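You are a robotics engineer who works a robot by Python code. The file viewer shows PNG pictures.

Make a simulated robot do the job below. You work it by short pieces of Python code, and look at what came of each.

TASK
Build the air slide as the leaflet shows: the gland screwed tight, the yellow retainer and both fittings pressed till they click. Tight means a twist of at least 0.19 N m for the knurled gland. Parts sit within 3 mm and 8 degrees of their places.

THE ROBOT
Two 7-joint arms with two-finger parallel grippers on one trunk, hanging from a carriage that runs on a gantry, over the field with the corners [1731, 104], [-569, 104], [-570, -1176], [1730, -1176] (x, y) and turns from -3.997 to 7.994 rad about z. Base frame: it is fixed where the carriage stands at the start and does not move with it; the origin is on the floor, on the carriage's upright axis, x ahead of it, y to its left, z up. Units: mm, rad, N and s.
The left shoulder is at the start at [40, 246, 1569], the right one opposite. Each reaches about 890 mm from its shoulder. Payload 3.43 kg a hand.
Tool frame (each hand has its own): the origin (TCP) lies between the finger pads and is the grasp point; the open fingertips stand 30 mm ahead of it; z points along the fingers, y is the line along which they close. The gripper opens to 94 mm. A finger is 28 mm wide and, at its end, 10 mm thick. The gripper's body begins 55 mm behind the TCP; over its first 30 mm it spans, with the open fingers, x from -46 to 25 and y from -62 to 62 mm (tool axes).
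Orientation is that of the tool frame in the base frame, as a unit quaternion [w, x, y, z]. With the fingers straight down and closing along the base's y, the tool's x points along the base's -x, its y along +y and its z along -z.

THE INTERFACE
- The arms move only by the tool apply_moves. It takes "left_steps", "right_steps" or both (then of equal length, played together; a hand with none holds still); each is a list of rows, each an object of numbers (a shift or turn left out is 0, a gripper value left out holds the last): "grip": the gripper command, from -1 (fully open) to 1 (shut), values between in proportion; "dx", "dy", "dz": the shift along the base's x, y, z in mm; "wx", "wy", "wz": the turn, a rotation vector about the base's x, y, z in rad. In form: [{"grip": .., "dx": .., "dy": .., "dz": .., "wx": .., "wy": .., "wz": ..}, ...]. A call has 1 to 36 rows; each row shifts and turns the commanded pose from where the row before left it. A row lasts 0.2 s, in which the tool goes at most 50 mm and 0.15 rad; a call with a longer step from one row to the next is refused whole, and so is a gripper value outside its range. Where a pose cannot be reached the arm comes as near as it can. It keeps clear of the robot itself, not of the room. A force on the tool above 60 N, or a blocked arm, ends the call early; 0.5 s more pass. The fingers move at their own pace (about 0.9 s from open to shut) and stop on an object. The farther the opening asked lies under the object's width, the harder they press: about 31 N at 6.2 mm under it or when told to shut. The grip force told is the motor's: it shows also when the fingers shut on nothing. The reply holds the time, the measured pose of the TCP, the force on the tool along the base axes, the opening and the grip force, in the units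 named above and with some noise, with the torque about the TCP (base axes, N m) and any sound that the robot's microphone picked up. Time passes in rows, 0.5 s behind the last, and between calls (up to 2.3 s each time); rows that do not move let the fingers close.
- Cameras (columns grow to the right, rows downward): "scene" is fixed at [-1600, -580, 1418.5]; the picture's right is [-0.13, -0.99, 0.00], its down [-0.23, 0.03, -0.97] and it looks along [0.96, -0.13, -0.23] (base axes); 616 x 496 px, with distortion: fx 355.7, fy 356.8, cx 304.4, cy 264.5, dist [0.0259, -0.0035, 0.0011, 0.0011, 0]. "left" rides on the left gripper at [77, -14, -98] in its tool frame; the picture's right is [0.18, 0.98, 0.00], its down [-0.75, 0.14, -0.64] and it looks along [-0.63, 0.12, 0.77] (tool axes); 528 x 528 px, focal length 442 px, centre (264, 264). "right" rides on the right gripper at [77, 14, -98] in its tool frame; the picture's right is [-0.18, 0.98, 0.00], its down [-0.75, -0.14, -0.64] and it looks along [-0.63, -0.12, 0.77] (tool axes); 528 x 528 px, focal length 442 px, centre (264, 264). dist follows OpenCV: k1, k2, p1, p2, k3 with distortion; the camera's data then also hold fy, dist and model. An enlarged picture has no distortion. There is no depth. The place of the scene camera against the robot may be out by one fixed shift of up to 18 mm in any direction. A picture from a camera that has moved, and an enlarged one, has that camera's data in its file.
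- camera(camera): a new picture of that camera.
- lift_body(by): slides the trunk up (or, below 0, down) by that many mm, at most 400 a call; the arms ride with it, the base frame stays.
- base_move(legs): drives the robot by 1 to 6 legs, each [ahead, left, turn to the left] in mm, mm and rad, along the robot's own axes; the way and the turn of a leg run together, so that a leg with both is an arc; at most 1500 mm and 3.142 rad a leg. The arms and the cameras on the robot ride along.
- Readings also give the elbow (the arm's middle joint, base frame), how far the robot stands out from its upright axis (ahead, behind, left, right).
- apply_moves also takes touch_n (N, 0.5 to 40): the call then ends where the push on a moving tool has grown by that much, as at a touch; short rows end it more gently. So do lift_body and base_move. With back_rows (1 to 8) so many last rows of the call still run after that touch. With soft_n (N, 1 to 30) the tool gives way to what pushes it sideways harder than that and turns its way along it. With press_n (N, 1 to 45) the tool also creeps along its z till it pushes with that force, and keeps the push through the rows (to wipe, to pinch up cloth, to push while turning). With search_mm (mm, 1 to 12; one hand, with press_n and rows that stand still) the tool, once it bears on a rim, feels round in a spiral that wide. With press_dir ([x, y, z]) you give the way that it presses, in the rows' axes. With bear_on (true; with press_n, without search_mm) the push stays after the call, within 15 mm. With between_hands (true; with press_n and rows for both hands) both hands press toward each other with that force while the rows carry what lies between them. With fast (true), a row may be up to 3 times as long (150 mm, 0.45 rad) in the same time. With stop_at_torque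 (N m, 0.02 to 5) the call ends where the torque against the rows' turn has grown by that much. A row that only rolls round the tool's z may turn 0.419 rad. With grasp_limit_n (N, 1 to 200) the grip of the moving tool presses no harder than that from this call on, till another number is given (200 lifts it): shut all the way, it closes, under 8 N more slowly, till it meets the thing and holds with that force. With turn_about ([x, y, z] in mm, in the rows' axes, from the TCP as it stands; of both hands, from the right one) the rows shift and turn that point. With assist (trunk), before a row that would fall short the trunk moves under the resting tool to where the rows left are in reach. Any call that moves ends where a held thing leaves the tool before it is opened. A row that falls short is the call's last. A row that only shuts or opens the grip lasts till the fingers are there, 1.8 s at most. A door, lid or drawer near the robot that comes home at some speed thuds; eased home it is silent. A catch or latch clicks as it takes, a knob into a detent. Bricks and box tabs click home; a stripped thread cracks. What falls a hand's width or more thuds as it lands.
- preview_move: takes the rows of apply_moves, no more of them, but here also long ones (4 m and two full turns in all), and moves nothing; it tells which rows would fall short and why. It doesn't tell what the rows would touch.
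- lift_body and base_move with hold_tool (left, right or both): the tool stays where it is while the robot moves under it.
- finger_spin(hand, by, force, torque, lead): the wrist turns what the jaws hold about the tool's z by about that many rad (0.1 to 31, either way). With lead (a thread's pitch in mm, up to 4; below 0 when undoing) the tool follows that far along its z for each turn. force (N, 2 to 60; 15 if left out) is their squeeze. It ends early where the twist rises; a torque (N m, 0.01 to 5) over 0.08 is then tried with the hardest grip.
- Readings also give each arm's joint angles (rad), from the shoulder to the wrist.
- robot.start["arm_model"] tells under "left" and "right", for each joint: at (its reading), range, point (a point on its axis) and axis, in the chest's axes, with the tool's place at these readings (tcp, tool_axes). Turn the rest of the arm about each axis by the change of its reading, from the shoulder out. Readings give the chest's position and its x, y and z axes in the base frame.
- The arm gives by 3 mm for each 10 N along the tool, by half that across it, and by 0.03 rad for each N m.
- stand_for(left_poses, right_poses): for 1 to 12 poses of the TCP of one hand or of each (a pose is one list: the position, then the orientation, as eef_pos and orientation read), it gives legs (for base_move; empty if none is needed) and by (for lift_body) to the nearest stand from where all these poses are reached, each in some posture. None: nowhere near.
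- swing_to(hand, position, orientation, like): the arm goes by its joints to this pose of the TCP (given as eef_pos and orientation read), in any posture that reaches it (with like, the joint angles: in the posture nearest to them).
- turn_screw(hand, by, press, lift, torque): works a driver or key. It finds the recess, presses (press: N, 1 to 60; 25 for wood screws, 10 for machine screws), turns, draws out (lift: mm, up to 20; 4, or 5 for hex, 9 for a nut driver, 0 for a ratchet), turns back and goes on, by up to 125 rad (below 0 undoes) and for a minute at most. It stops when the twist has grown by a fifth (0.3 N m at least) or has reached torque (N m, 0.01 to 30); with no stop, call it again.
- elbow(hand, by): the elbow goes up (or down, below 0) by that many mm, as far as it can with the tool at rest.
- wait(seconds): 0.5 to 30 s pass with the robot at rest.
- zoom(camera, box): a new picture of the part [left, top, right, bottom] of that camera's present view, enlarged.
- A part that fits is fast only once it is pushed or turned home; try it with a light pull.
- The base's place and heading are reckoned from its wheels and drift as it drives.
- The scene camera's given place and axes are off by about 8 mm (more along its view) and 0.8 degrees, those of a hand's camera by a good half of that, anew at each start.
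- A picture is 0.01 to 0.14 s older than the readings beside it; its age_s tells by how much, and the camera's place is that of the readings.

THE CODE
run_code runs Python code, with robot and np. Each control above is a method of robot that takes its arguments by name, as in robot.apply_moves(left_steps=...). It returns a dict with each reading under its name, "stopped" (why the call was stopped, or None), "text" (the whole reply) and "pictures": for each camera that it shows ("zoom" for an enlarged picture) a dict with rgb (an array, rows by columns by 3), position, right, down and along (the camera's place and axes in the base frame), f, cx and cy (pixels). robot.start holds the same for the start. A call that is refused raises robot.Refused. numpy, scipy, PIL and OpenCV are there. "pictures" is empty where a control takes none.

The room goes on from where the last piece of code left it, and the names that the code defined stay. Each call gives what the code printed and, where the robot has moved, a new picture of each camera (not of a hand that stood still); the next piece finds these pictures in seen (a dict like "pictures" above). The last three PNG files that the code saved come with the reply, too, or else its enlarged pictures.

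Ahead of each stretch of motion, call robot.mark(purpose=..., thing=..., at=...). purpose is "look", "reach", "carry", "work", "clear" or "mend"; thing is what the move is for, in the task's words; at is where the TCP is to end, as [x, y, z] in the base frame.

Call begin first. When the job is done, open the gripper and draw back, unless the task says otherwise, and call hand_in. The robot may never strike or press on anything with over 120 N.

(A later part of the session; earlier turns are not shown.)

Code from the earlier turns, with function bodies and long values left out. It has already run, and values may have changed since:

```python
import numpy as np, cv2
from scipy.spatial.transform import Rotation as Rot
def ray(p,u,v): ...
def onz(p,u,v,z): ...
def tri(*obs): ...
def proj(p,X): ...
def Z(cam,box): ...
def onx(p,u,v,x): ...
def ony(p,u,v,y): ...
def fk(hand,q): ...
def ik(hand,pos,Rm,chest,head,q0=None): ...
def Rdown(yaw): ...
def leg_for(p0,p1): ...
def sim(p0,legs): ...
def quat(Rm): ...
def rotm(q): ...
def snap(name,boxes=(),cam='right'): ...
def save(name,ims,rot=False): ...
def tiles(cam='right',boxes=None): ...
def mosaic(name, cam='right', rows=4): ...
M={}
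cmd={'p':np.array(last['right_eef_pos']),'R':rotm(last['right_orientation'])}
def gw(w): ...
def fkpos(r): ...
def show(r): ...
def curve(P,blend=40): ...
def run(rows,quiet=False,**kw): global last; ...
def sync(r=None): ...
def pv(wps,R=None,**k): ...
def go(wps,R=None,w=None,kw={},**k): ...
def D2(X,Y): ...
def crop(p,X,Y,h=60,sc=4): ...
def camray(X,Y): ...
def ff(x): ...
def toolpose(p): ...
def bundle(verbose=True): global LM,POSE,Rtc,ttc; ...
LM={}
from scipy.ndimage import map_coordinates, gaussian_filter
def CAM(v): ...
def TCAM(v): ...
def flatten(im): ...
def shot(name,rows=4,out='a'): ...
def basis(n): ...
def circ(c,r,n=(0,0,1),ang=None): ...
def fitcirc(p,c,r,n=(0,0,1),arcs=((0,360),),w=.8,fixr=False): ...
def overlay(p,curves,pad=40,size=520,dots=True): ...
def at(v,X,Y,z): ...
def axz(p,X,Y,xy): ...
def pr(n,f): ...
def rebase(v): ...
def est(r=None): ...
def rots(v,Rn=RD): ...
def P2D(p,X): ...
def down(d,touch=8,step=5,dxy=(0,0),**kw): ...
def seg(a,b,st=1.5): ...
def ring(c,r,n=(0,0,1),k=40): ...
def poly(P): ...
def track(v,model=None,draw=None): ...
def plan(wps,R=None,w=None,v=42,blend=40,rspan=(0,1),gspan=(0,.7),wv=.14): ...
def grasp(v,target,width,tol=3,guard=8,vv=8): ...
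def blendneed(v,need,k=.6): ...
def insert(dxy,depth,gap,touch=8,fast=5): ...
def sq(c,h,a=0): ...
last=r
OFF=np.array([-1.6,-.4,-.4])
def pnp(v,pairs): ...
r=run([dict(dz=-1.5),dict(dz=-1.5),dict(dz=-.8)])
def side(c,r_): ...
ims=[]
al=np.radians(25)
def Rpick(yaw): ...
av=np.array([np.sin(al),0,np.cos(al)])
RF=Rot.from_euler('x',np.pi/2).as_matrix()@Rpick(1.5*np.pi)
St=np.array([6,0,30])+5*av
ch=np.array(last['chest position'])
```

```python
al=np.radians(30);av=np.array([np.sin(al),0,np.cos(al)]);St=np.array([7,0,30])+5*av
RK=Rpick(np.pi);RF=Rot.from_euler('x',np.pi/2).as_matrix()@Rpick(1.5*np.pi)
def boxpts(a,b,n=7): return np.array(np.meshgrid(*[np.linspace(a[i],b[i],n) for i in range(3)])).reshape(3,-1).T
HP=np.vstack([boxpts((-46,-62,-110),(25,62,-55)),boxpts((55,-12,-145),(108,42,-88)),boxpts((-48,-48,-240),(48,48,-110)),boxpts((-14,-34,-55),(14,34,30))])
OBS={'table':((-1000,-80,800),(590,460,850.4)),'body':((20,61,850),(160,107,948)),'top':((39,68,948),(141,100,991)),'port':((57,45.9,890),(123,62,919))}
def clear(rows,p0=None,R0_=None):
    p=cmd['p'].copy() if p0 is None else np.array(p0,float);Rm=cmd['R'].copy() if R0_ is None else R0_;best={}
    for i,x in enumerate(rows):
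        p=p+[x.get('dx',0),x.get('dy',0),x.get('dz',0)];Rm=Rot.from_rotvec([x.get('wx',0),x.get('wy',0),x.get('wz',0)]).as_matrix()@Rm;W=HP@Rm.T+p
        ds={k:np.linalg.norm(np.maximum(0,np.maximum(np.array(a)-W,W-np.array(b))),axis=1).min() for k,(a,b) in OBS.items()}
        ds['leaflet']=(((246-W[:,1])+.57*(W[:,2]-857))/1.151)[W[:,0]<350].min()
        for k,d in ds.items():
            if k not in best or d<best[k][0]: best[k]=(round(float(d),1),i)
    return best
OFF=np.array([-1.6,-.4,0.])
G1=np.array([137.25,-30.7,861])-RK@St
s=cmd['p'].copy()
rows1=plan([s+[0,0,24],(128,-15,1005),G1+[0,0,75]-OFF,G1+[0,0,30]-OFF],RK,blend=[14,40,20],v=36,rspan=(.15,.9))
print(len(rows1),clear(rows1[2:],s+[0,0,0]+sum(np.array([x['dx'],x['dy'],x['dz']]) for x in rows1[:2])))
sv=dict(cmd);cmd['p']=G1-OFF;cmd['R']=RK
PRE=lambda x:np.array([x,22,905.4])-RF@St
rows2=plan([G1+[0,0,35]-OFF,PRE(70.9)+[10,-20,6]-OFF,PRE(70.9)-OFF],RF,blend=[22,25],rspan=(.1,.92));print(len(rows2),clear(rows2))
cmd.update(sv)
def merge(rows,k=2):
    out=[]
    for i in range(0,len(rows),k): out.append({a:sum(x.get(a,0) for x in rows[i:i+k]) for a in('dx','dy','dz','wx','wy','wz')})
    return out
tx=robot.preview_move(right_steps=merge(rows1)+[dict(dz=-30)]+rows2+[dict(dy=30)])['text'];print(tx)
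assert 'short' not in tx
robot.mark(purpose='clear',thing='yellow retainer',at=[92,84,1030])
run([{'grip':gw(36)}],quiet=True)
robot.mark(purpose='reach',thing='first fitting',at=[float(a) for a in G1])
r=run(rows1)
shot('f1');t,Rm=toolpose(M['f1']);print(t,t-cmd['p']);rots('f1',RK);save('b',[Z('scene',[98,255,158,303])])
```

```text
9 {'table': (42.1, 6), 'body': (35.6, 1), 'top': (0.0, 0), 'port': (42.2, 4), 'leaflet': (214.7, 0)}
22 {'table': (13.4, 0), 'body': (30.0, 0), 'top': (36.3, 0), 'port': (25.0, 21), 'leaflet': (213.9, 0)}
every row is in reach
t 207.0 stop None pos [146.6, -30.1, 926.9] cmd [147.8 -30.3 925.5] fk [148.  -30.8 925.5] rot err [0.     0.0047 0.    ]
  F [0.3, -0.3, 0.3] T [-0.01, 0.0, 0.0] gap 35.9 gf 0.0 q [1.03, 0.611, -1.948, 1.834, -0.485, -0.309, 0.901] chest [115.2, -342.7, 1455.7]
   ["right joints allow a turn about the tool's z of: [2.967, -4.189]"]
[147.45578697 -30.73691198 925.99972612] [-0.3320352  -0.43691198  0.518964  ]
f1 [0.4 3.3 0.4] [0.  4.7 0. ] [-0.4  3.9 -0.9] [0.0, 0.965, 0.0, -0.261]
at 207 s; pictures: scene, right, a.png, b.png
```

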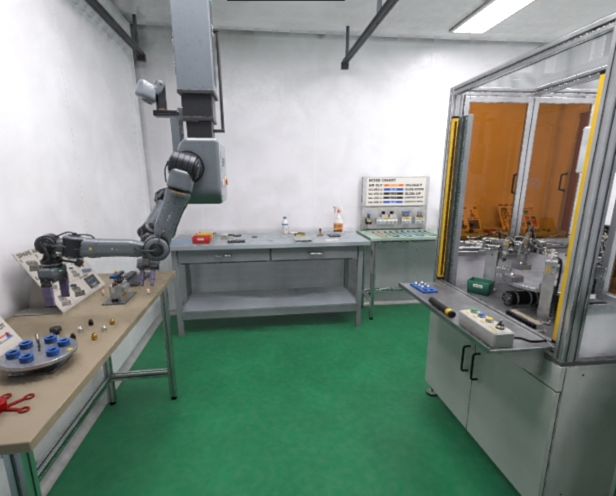

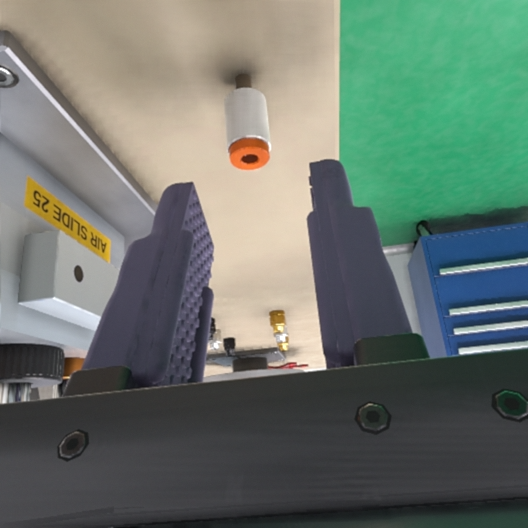

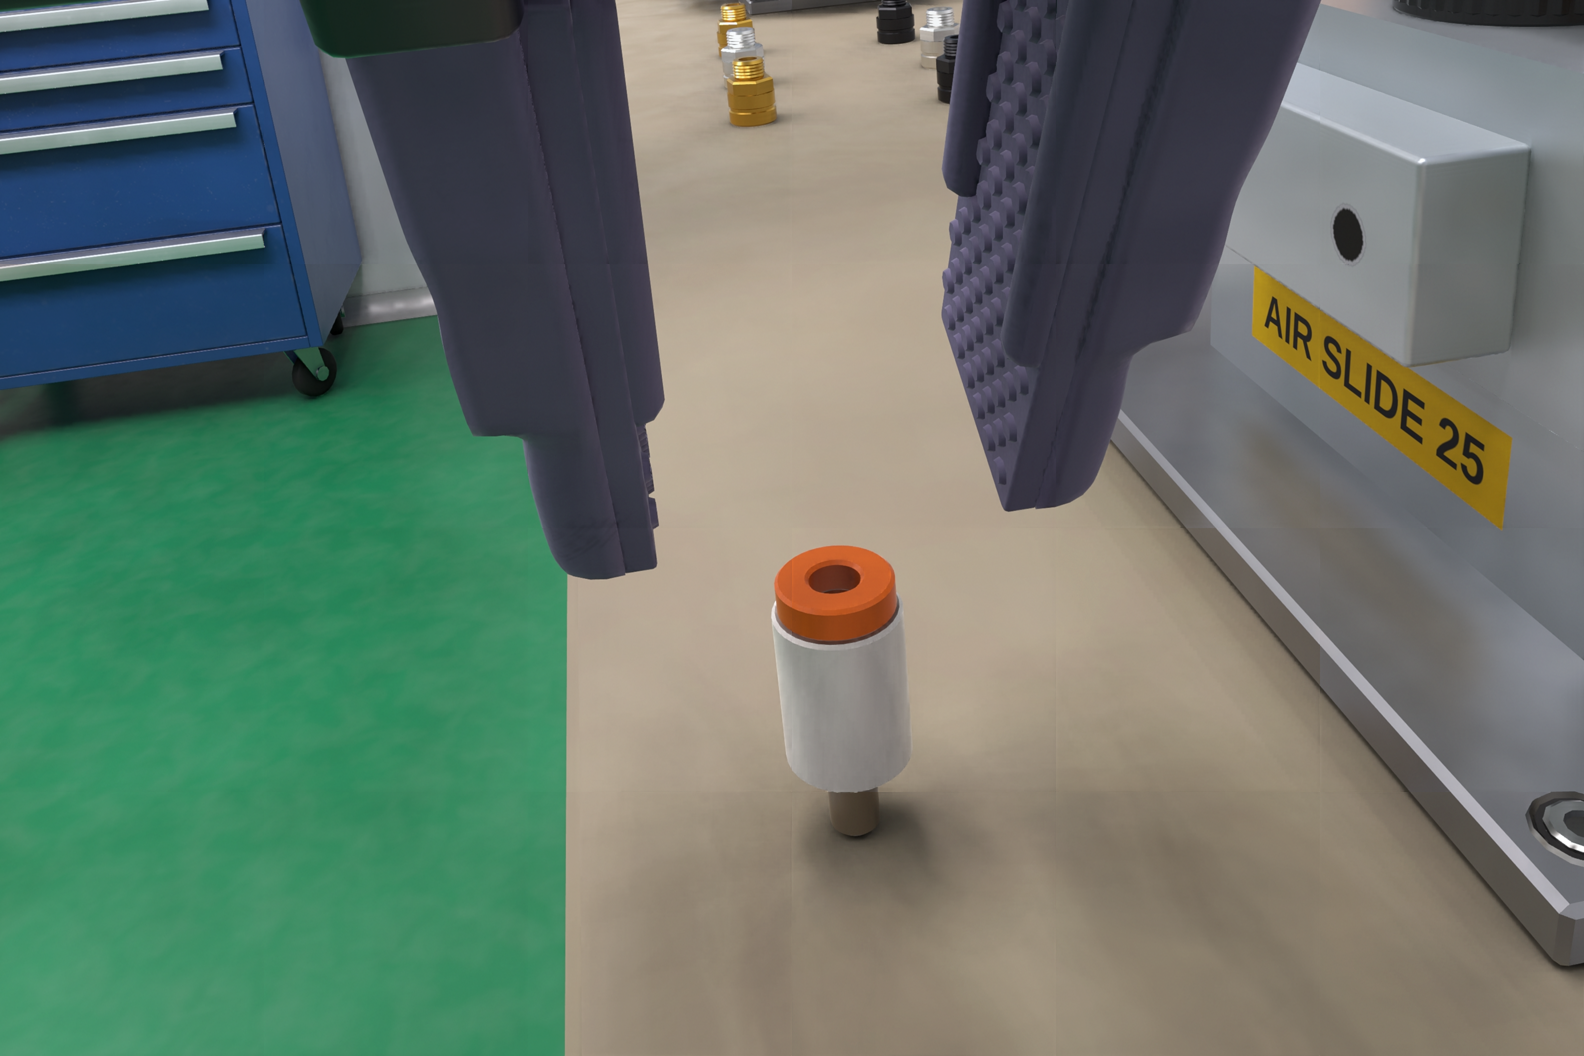

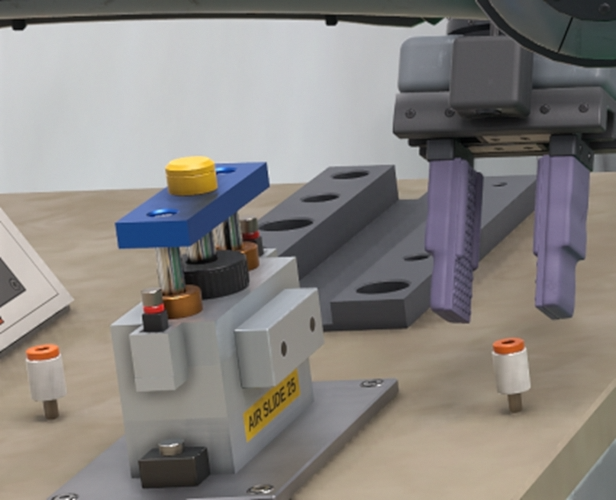

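```python
c1=CAM('f1');f=pr('collet',fitcirc(c1,at('f1',834,577,884.3),6.7,arcs=((100,260),),w=.6,fixr=True))
top=(835,577.5)
t,Rm=pnp('f1',[((137.25,-30.7,884.3),top,.2),((109,45.9,905.4),(1348.5,234),.3),((137.25,-30.7,851),(854.5,818),.3)])
e=cmd['p']+(G1-t)+.4*(t-cmd['p']-OFF);print(G1,e)
r=go([(e[0],e[1],cmd['p'][2]-10),e],v=8,blend=6,kw=dict(touch_n=6))
shot('f1b');t,Rm=toolpose(M['f1b']);print(t,t-G1)
def fitmodel(S,a=av): return [circ(S-23.3*a,6.8,a),circ(S-19.3*a,7.5,a),circ(S-.4*a,7.5,a),circ(S+10*a,3,a)]
save('b',[overlay(TCAM('f1b'),fitmodel(St))])
```

```text
collet [137.7  -30.24 884.3 ] 6.7 0.034
pnp [146.03 -31.22 925.53] minus cmd [-1.76 -0.92  0.04] [-0.1 -0.6  1.1 -0.6 -0.6  1.5 -2.  -0.7 -0.7 -0.   0.1  0.2]
[146.18782217 -30.7        895.48076211] [147.8824646  -29.98518464 895.45402559]
7 rows
t 208.9 stop None pos [146.4, -31.0, 894.8] cmd [147.9 -30.  895.5] fk [148.2 -31.2 895. ] rot err [0.     0.0047 0.    ]
  F [0.1, 0.1, 0.2] T [0.05, -0.01, 0.04] gap 35.9 gf 0.1 q [0.976, 0.579, -1.958, 1.742, -0.436, -0.286, 0.843] chest [115.2, -342.7, 1455.7]
   ["right joints allow a turn about the tool's z of: [3.316, -4.189]"]
[146.97906859 -31.76397116 894.2857622 ] [ 0.79124641 -1.06397116 -1.19499992]
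at 209 s; pictures: scene, right, a.png, b.png
```

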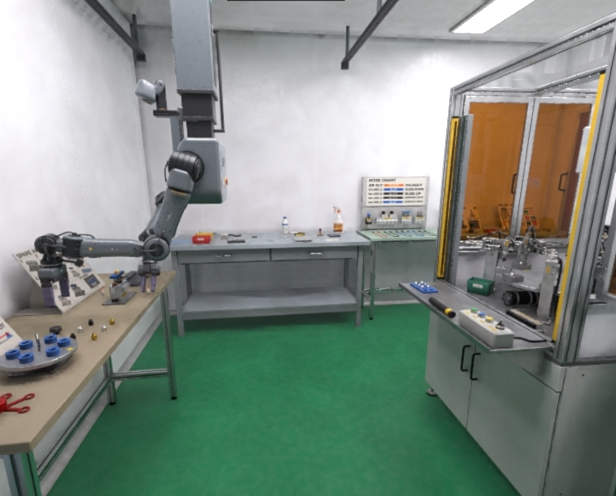

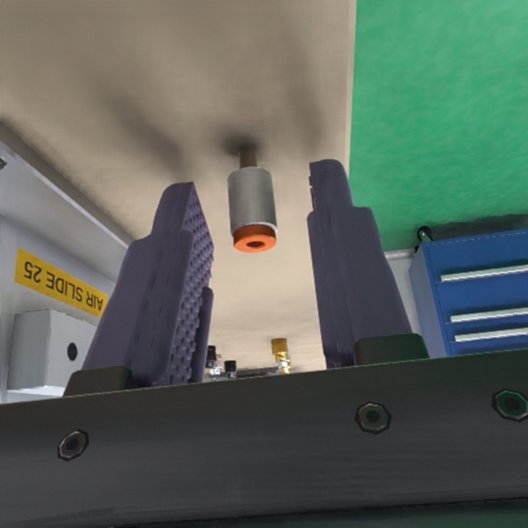

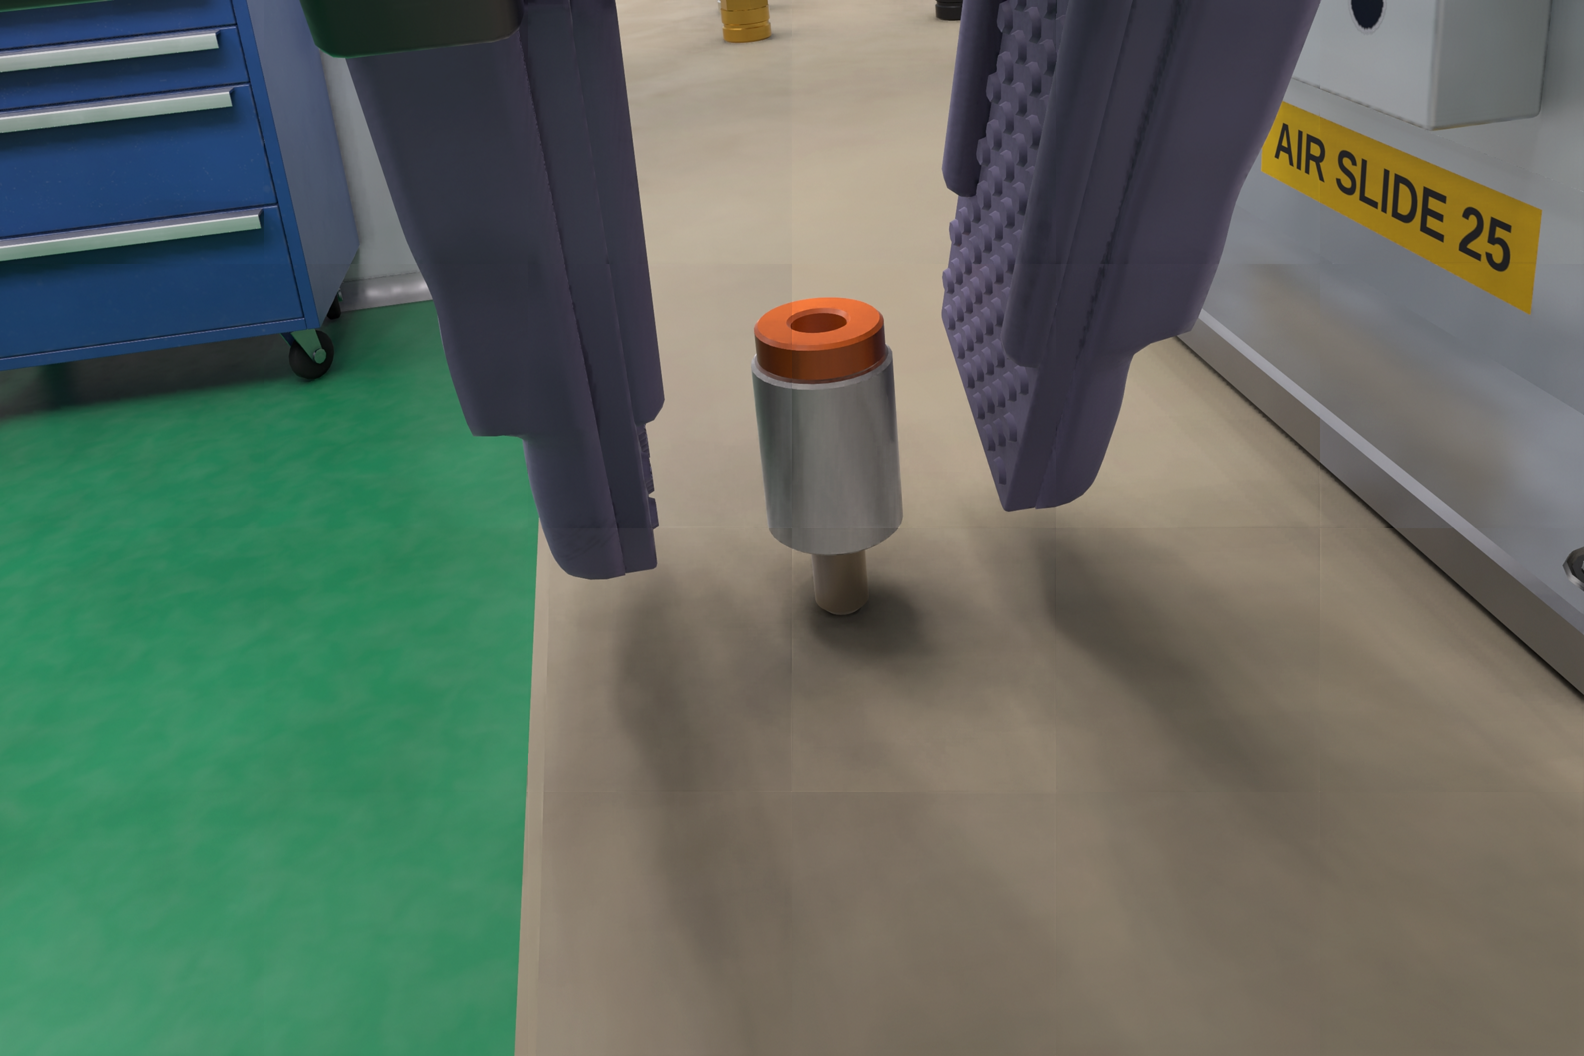

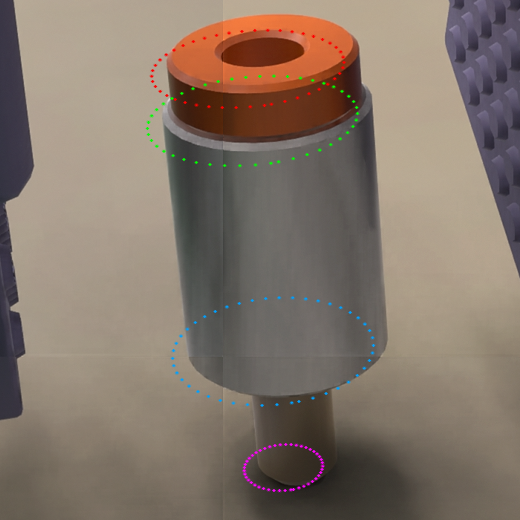

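```python
r=run([dict(dy=1.15,dz=1.0),{'grip':1}]);assert abs(r['right_finger_gap']-13.8)<1.5
shot('f1c',out='d');save('c',[overlay(TCAM('f1c'),fitmodel(St))])
robot.mark(purpose='carry',thing='first fitting',at=[float(a) for a in PRE(70.9)+[0,24,0]])
s=cmd['p'].copy()
r=go([s+[0,0,35],PRE(70.9)+[10,-14,4]-OFF,PRE(70.9)+[0,4,0]-OFF],RF,blend=[22,25],rspan=(.06,.96),wv=.148)
shot('f1d');t,Rm=toolpose(M['f1d']);print(t,t-cmd['p']);rots('f1d',RF);zf=Z('scene',[115,275,155,307]);save('b',[zf,Z('scene',[90,230,190,310])])
```

```text
t 209.9 stop None pos [146.5, -30.4, 895.5] cmd [147.9 -28.8 896.5] fk [148.  -30.9 895.5] rot err [0.     0.0047 0.    ]
  F [0.2, -0.2, 0.5] T [-0.01, 0.03, -0.01] gap 13.6 gf 31.2 q [0.977, 0.579, -1.957, 1.742, -0.438, -0.284, 0.845] chest [115.2, -342.7, 1455.7]
   ["right joints allow a turn about the tool's z of: [3.316, -4.189]"]
19 rows
t 215.1 stop None pos [71.7, -8.4, 914.8] cmd [ 72.5  -8.1 914.3] fk [ 72.7  -8.8 913.4] rot err [-0.0015 -0.0003 -0.0051]
  F [-0.4, -0.1, -0.1] T [-0.04, -0.01, 0.01] gap 13.6 gf 30.8 q [0.874, -0.113, -2.204, 1.429, -0.972, -1.658, 0.031] chest [115.3, -342.6, 1455.4]
   ["right joints allow a turn about the tool's z of: [4.189, -3.491]"]
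[ 71.86969668  -8.32960647 913.7091376 ] [-0.63030332 -0.24884435 -0.62868457]
f1d [ 1.5  2.4 -2.9] [-1.5 -0.3 -5.1] [-2.4  1.6 -3.6] [-0.352, 0.614, 0.611, 0.354]
at 215 s; pictures: scene, right, c.png, a.png, b.png
```

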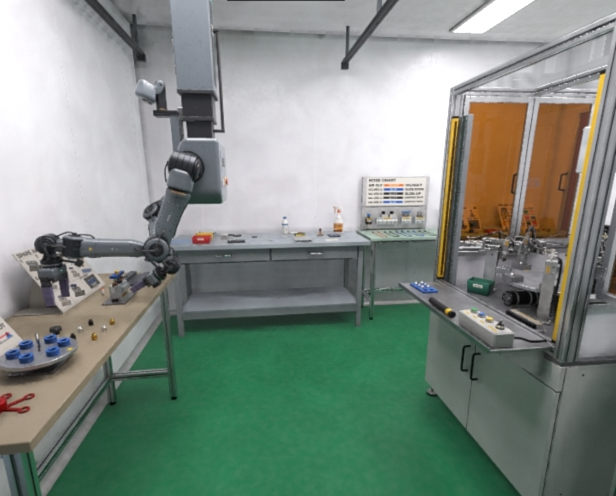

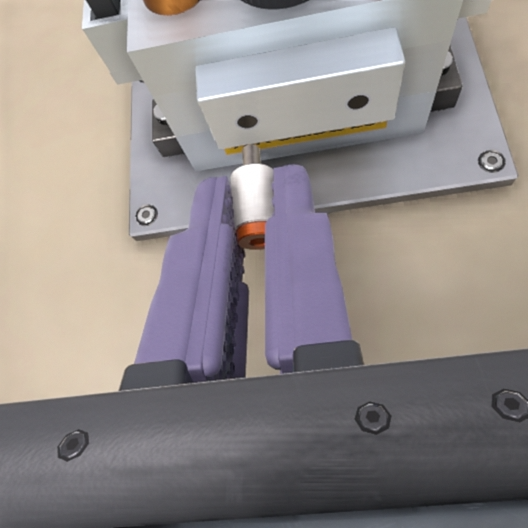

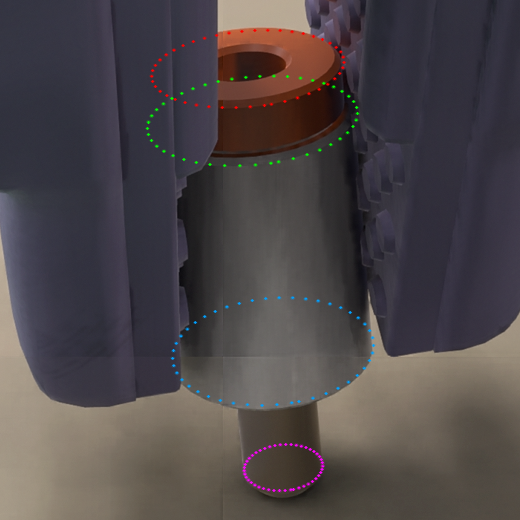

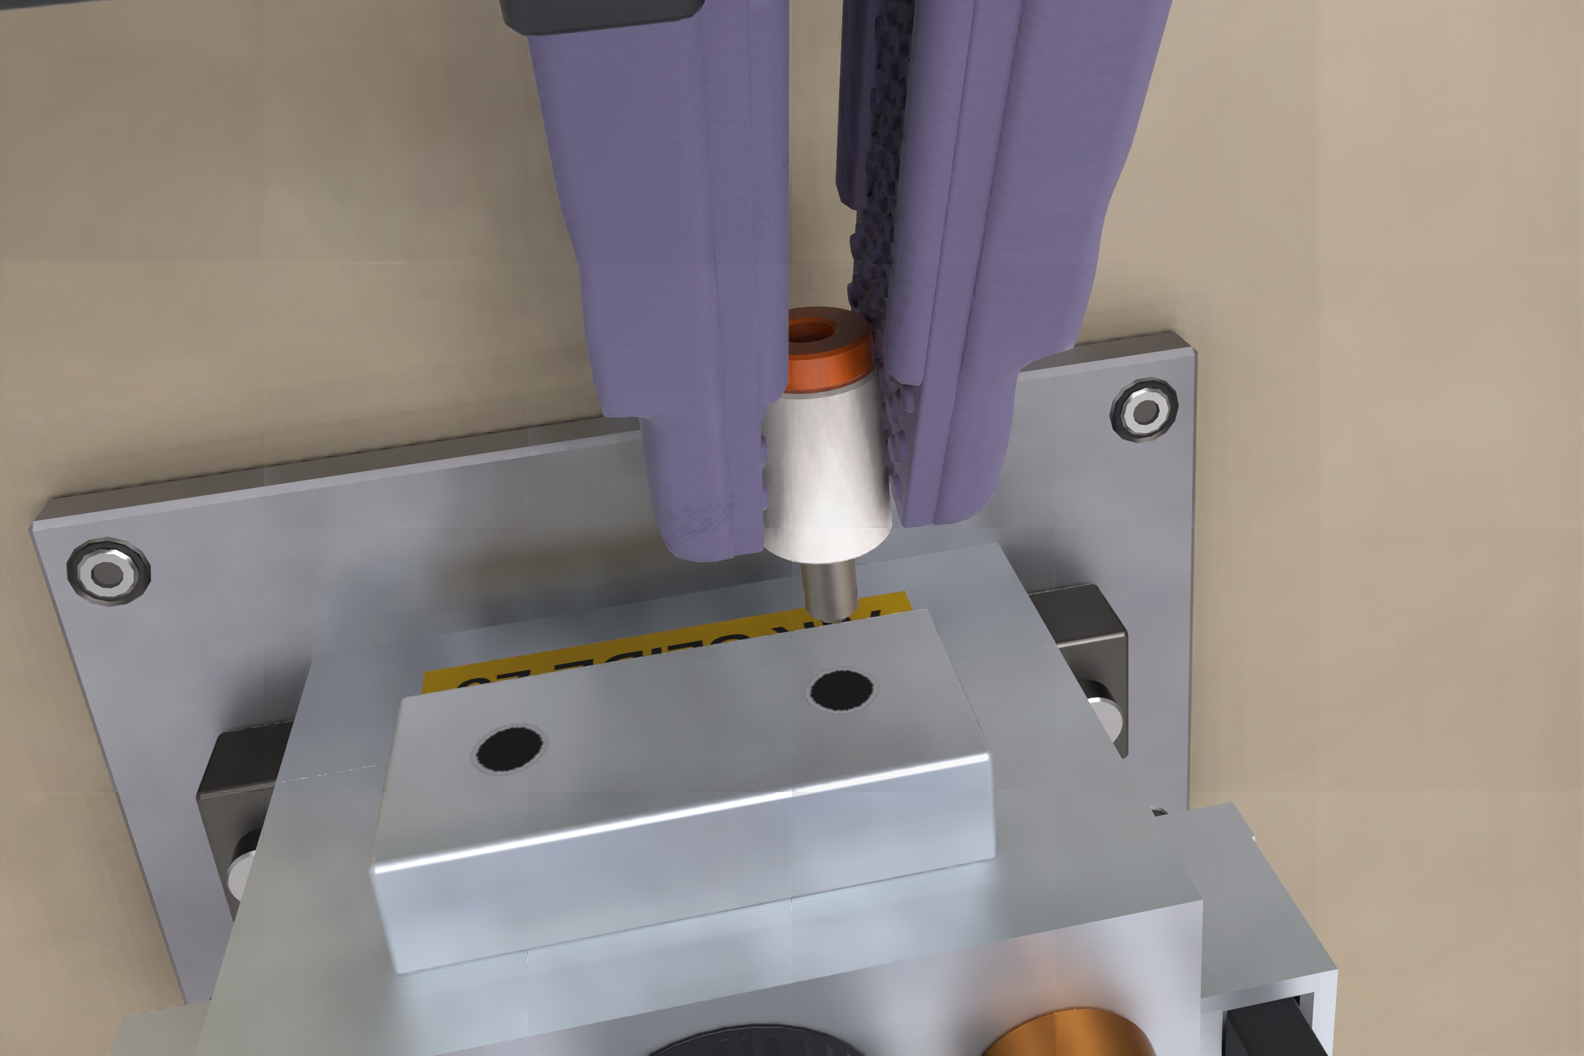

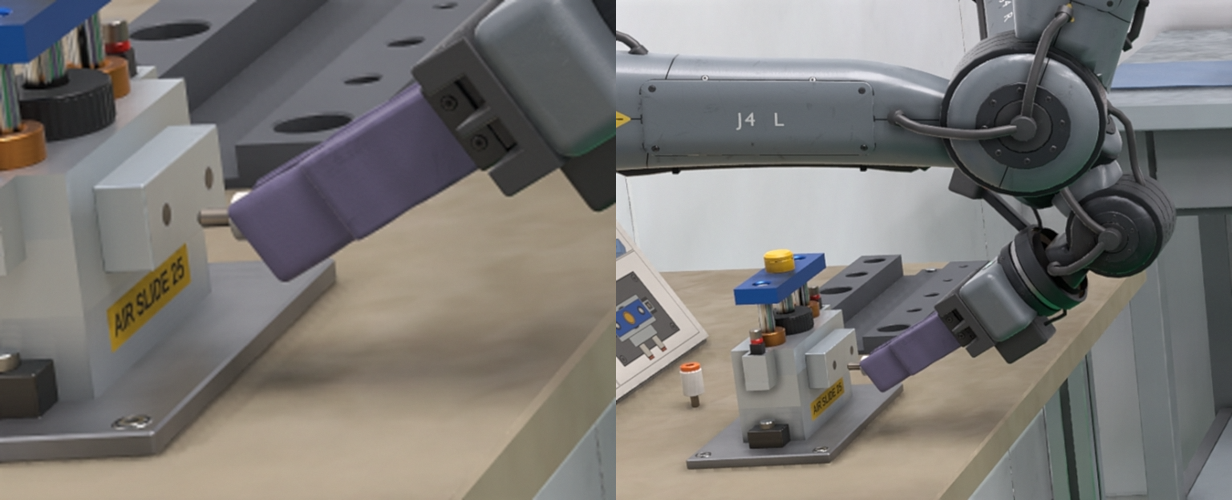

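```python
ny=(0,1,0);c=CAM('f1d')
pl=pr('L',fitcirc(c,ony(c,*D2(842,690),45.9),3.6,n=ny,w=.5));prr=pr('R',fitcirc(c,ony(c,*D2(510,749),45.9),3.6,n=ny,w=.5))
PORTL=np.array([70.95,46.1,905.6]);PORTR=np.array([108.95,46.1,905.6])
t,Rm=pnp('f1d',[(PORTL,P2D(c,pl[0]),.15),(PORTR,P2D(c,prr[0]),.15),((37.95,61.9,929.6),(1202,900),.15),((21.95,75.9,929.6),(1338,968),.15),((165.9,42.9,858.3),(107,574),.25),((13.9,42.9,858.3),(1147,412),.25)])
c=CAM('f1d');pl=pr('L',fitcirc(c,PORTL,3.6,n=ny,w=.5))
p=TCAM('f1d')
# stem sides
def stem_y(v,s0):
    p=TCAM(v);out=[]
    for k in(6,7,8,9):
        P=s0+k*av;ys=np.arange(-5,5,.02);uv=proj(p,P+np.outer(ys,[0,1,0]));I=np.stack([map_coordinates(p['rgb'][...,j],[uv[:,1],uv[:,0]],order=1,output=np.float32) for j in range(3)],-1)
        G=np.linalg.norm(gaussian_filter(I,(4,0),order=(1,0)),axis=1);a=(ys>-3.8)&(ys<-2.3);b=(ys>2.5)&(ys<4);out.append((ys[a][G[a].argmax()],ys[b][G[b].argmax()]))
    return np.round(out,2)
print(stem_y('f1d',St))
fs=pr('shoulder',fitcirc(p,St-.4*av+[0,.2,0],7.5,n=av,arcs=((-85,-25),(25,75)),w=.5,fixr=True))
tip=t+Rm@(St+10.5*av+[0,.3,0]);print('tip',tip,'need',pl[0]-tip)
def scene_off(z,px,P): return np.array(px)-proj(z,P)
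o=scene_off(zf,(166.5,213.5),PORTL);print(o,scene_off(zf,(209,178),PORTR),proj(zf,tip)+o)
im=cv2.resize(zf['rgb'][160:260,140:260],None,fx=6,fy=6,interpolation=cv2.INTER_CUBIC)
for P in list(circ(PORTL,3.6,ny)[::5])+list(circ(PORTR,3.6,ny)[::5])+list(circ(tip,3,ny)[::5])+[tip+[0,-k,s*3] for k in range(10) for s in(-1,1)]:
    q=(proj(zf,P)+o-[140,160]+.5)*6-.5;cv2.circle(im,(int(round(q[0])),int(round(q[1]))),1,(255,0,0),-1)
save('a',[im,overlay(p,fitmodel(St+[0,.2,0]))])
```

```text
L [ 72.32  45.9  907.67] 3.46 0.034
R [109.81  45.9  907.57] 3.46 0.034
pnp [ 70.75  -9.27 913.3 ] minus cmd [-1.75 -1.19 -1.04] [-0.   1.   0.2  0.6 -0.6  0.2  0.1 -0.9 -0.4 -1.1  0.6  0.1 -1.6 -1.3
 -0.6  0.2  0.   0.3]
L [ 71.    46.1  905.84] 3.5 0.034
[[-2.9   3.18]
 [-2.9   3.16]
 [-2.92  3.14]
 [-2.94  3.14]]
shoulder [ 9.67  0.22 33.77] 7.5 0.018
tip [ 71.20401478  35.70634439 904.33499151] need [-0.20406609 10.39365561  1.50085306]
[ 41.07360851 -81.87604657] [ 39.37014554 -79.51744275] [203.53429258 215.84212085]
at 215 s; pictures: a.png
```

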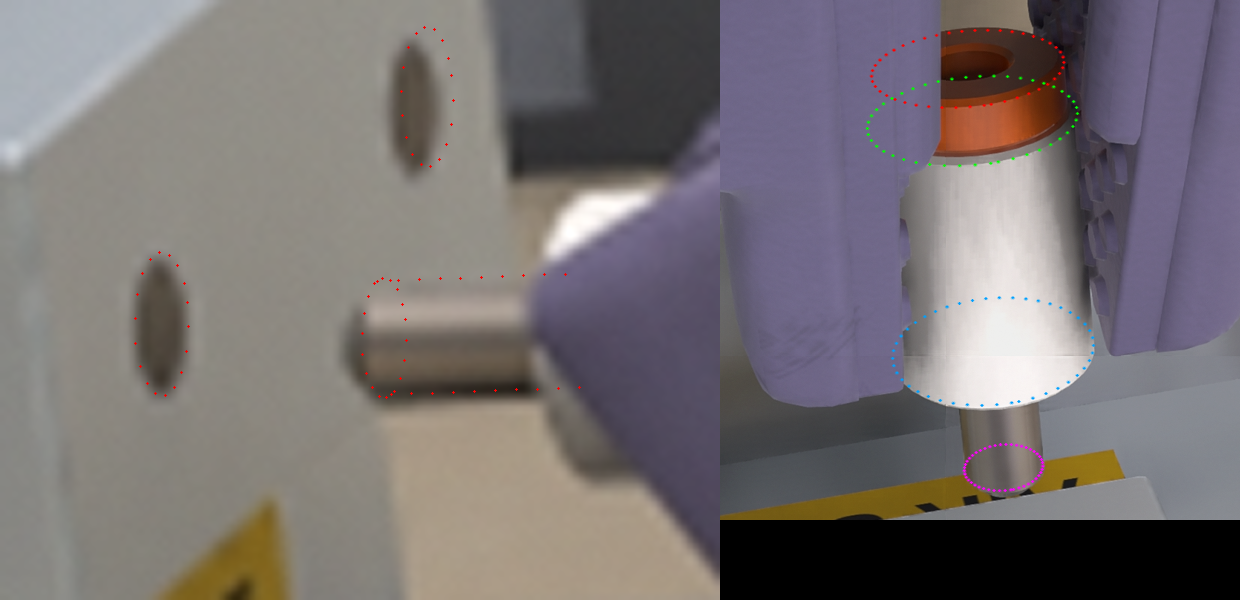

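```python
rows=[dict(dy=2,dz=1.35,dx=-.1)]+[dict(dy=y) for y in(3,3,2,2,2,2,2,2,2)]
r=run(rows,touch_n=6)
shot('f1e');t,Rm=toolpose(M['f1e']);print(t,'shoulder',t+Rm@St);zf=Z('scene',[115,275,155,307]);save('b',[zf])
```

```text
t 217.6 stop stopped in row 10 (right hand): the force on the tool changed by as much as was asked; the commanded pose now lies on the row's line, as far along as the tool got pos [72.2, 7.0, 916.1] cmd [ 72.4  13.9 915.7] fk [ 73.    7.3 915. ] rot err [-0.0015  0.0021 -0.0037]
  F [-0.3, -3.1, 0.1] T [-0.02, 0.03, 0.05] gap 13.6 gf 30.9 q [0.913, -0.122, -2.22, 1.417, -0.963, -1.611, 0.037] chest [115.2, -343.0, 1455.3]
   ["right joints allow a turn about the tool's z of: [4.363, -3.491]", "stopped in row 10 (right hand): the force on the tool changed by as much as was asked; the commanded pose now lies on the row's line, as far along as the tool got"]
[ 72.35057251   7.23697857 915.59804375] shoulder [ 72.44222516  41.70667231 906.61809752]
at 218 s; pictures: scene, right, a.png, b.png
```

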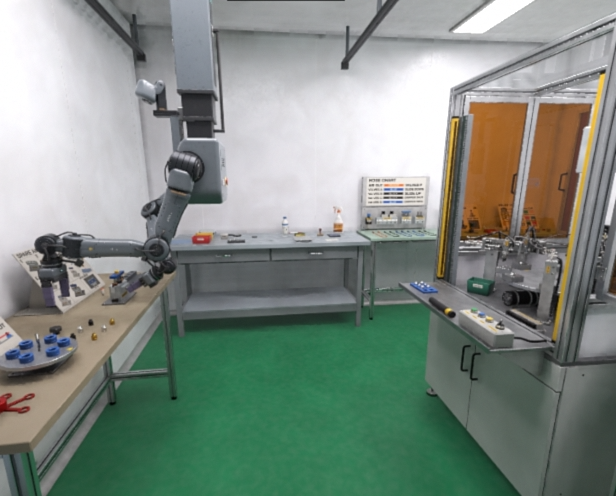

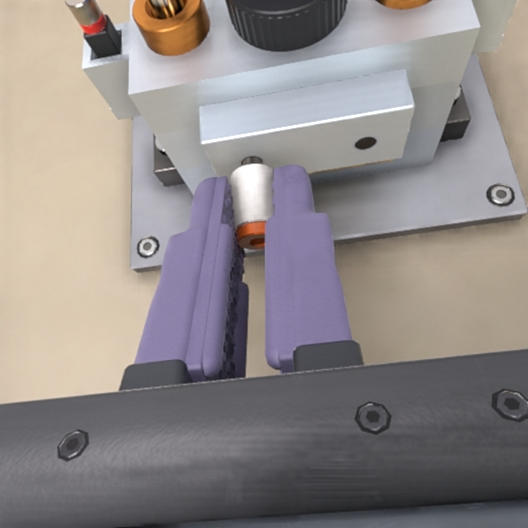

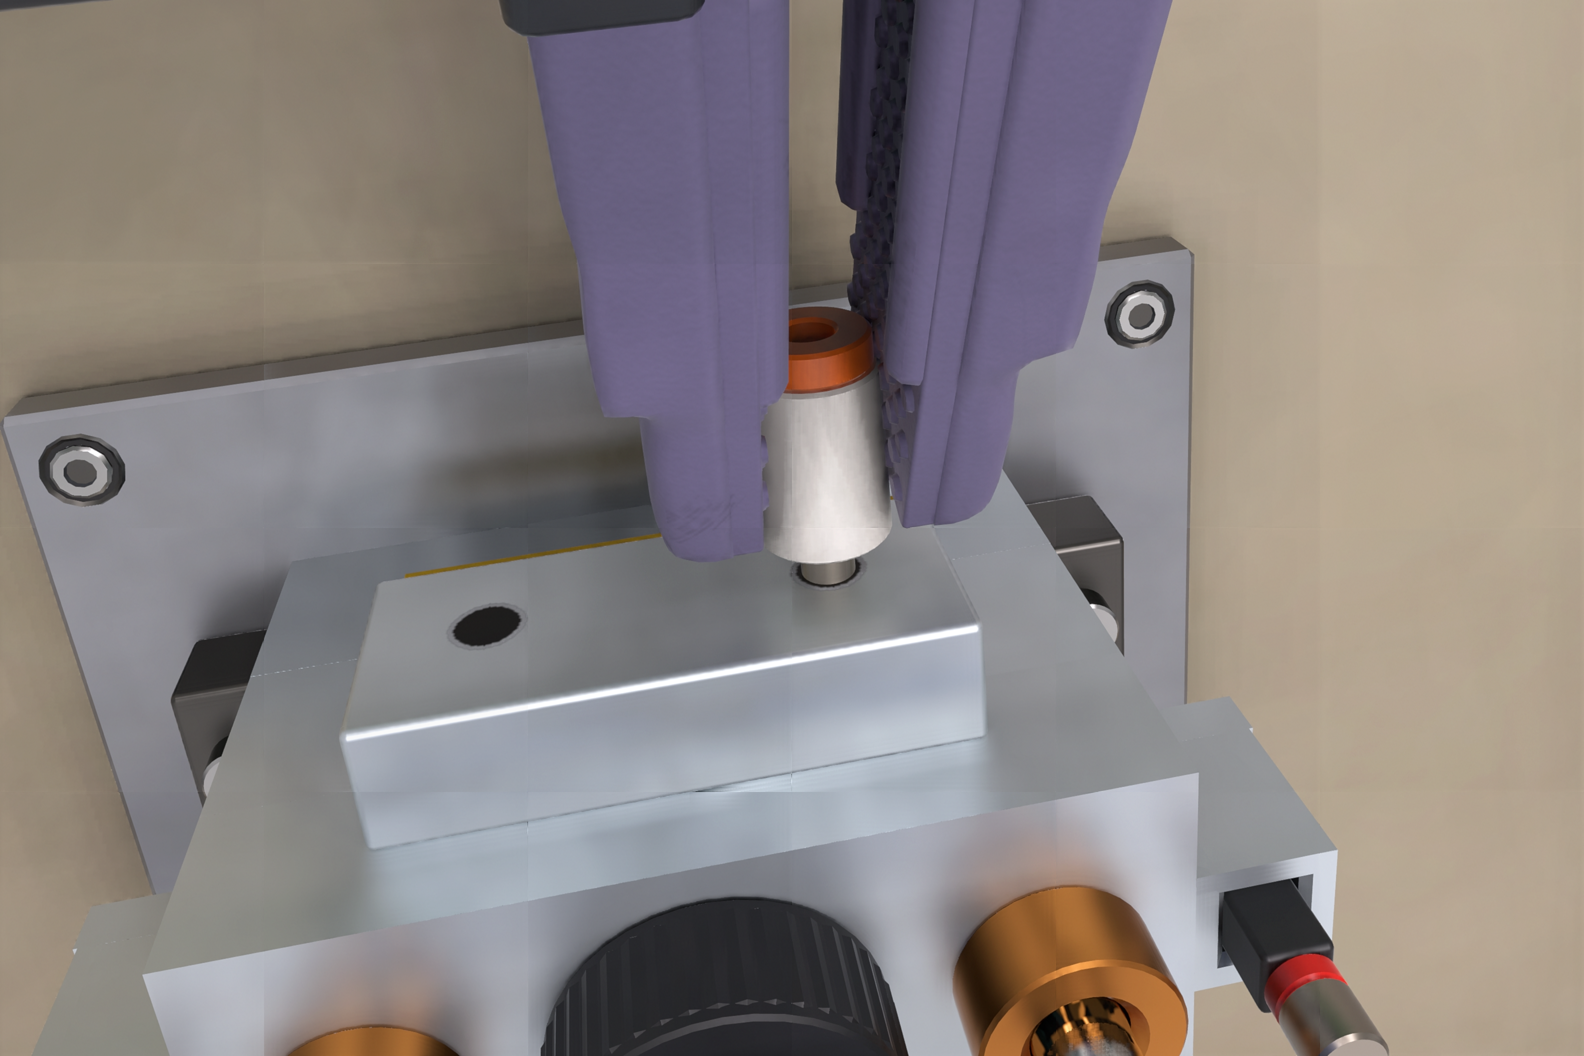

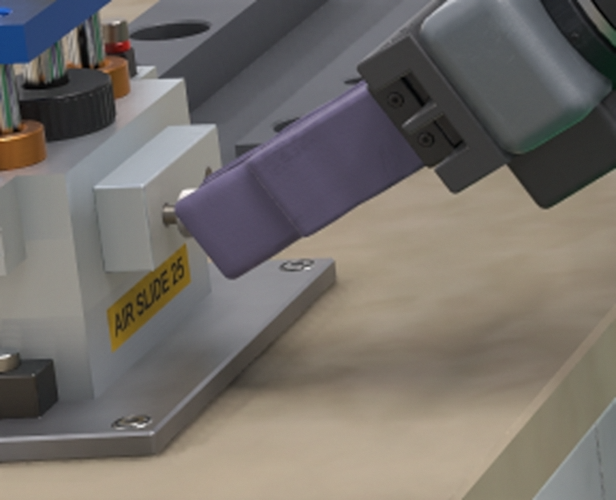

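```python
cmd['p'][1]=7.9
robot.mark(purpose='work',thing='first fitting',at=[71,11.6,914.6])
r=run([dict(dy=1.5)]*8,touch_n=30)
shot('f1f');t,Rm=toolpose(M['f1f']);print(t,'shoulder',t+Rm@St);zf=Z('scene',[115,275,155,307]);save('b',[zf,overlay(TCAM('f1f'),fitmodel(St+[0,.2,0]),size=500)])
```

```text
t 219.5 stop None pos [71.4, 13.5, 914.9] cmd [ 72.4  19.9 915.7] fk [ 70.7  12.4 915. ] rot err [-0.0079  0.0021 -0.0037]
  F [2.0, -12.4, 4.7] T [0.11, -0.04, -0.08] gap 13.6 gf 31.1 q [0.93, -0.129, -2.229, 1.41, -0.958, -1.587, 0.04] chest [113.6, -344.0, 1455.3]
   ["right joints allow a turn about the tool's z of: [5.061, -3.665]", 'heard: snap']
[ 71.52931881  12.55338844 914.84033389] shoulder [ 71.62352524  46.98453174 905.713718  ]
at 219 s; pictures: scene, right, a.png, b.png
```

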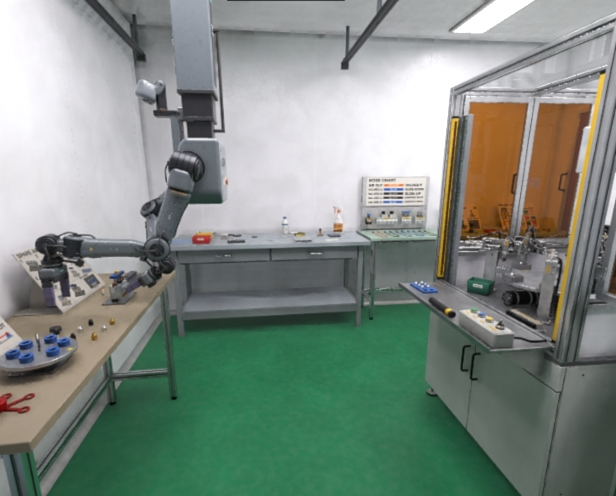

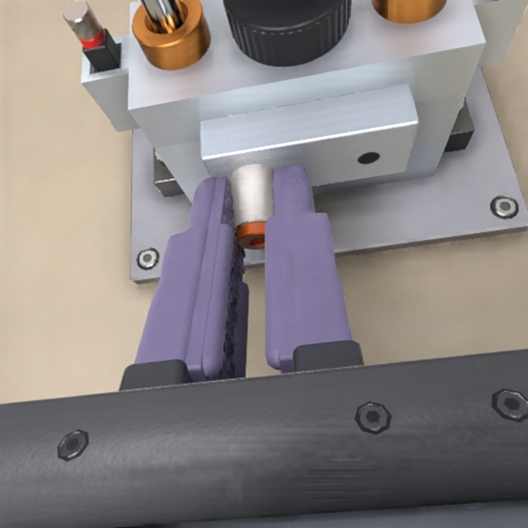

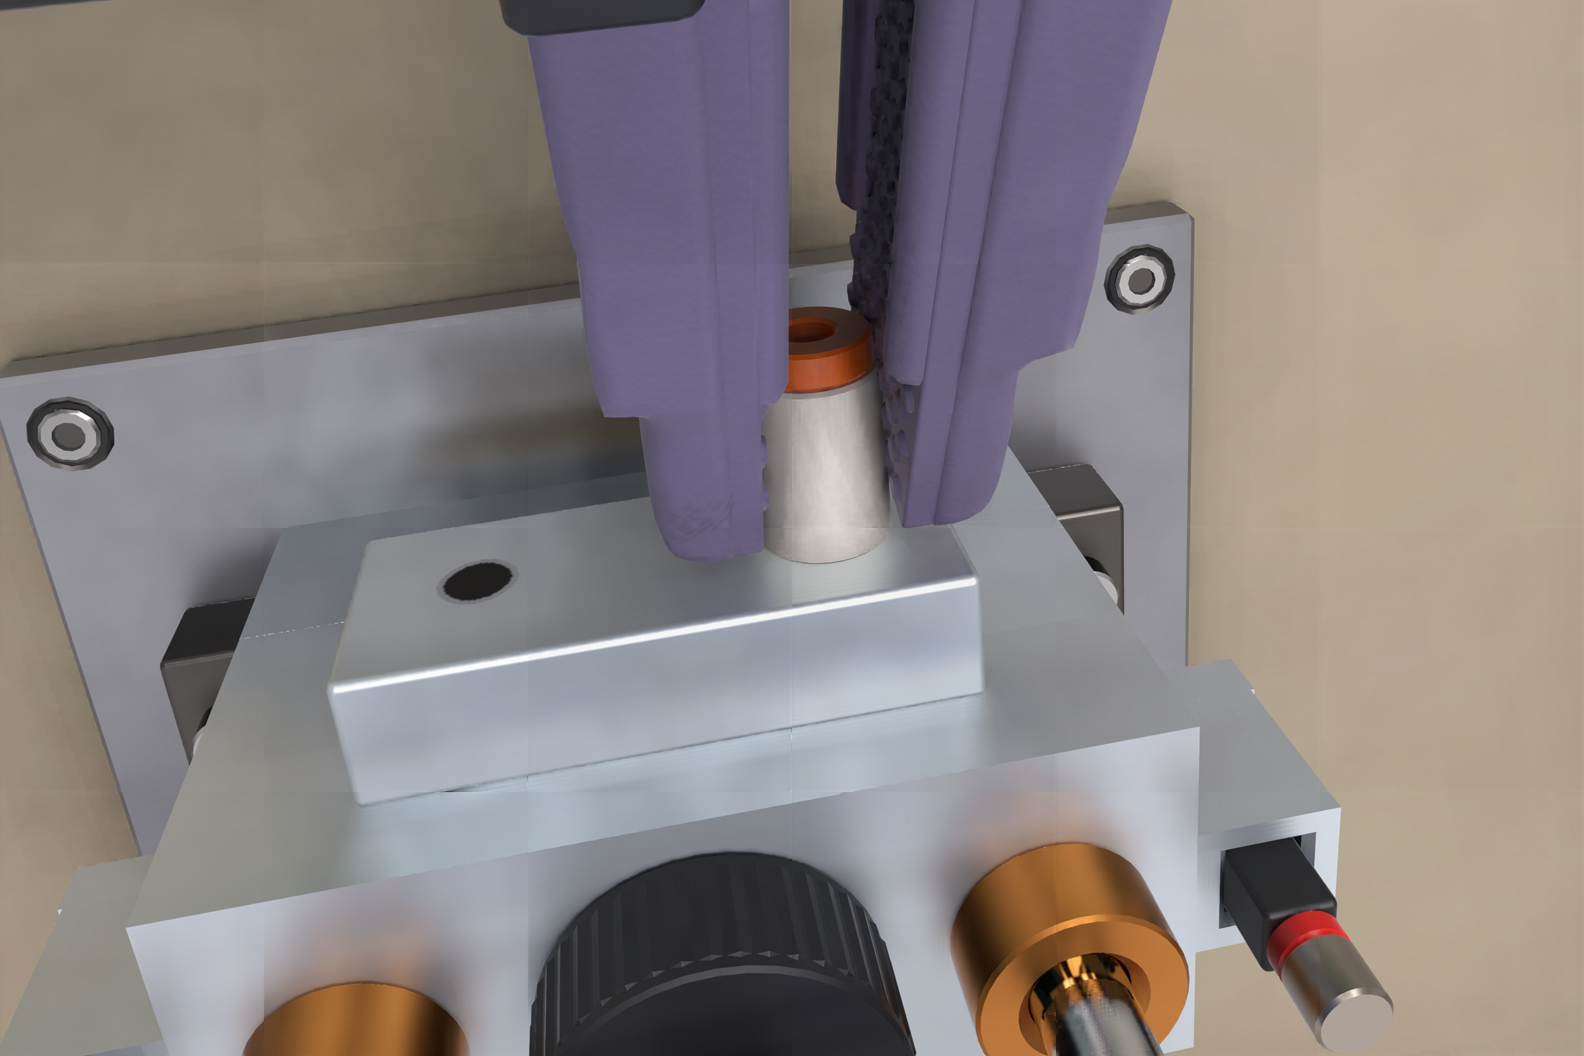

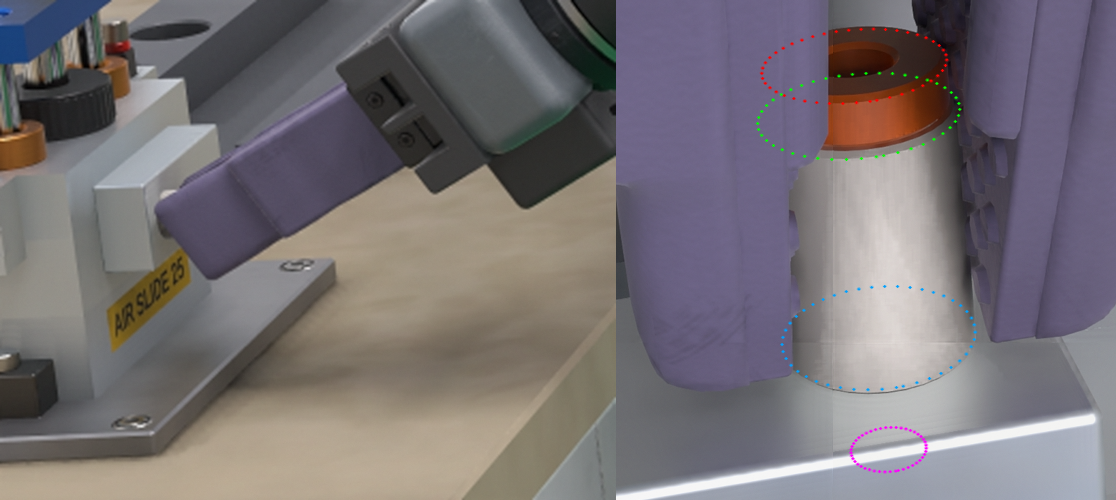

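```python
r=run([dict(dy=-3),dict(dy=-3),dict(dy=-2),dict(dy=-1.5)])
print('shoulder',est()[0]+est()[1]@St)
```

```text
t 220.4 stop None pos [71.4, 13.5, 914.8] cmd [ 72.4  10.4 915.7] fk [ 71.5  11.5 914.2] rot err [-0.0022  0.0028 -0.0049]
  F [0.1, 4.2, -1.0] T [-0.01, 0.02, 0.01] gap 13.6 gf 30.6 q [0.923, -0.127, -2.227, 1.412, -0.958, -1.595, 0.038] chest [114.4, -342.9, 1454.5]
   ["right joints allow a turn about the tool's z of: [4.538, -3.491]"]
shoulder [ 71.60169621  46.63198278 905.37605683]
at 220 s; pictures: scene
```

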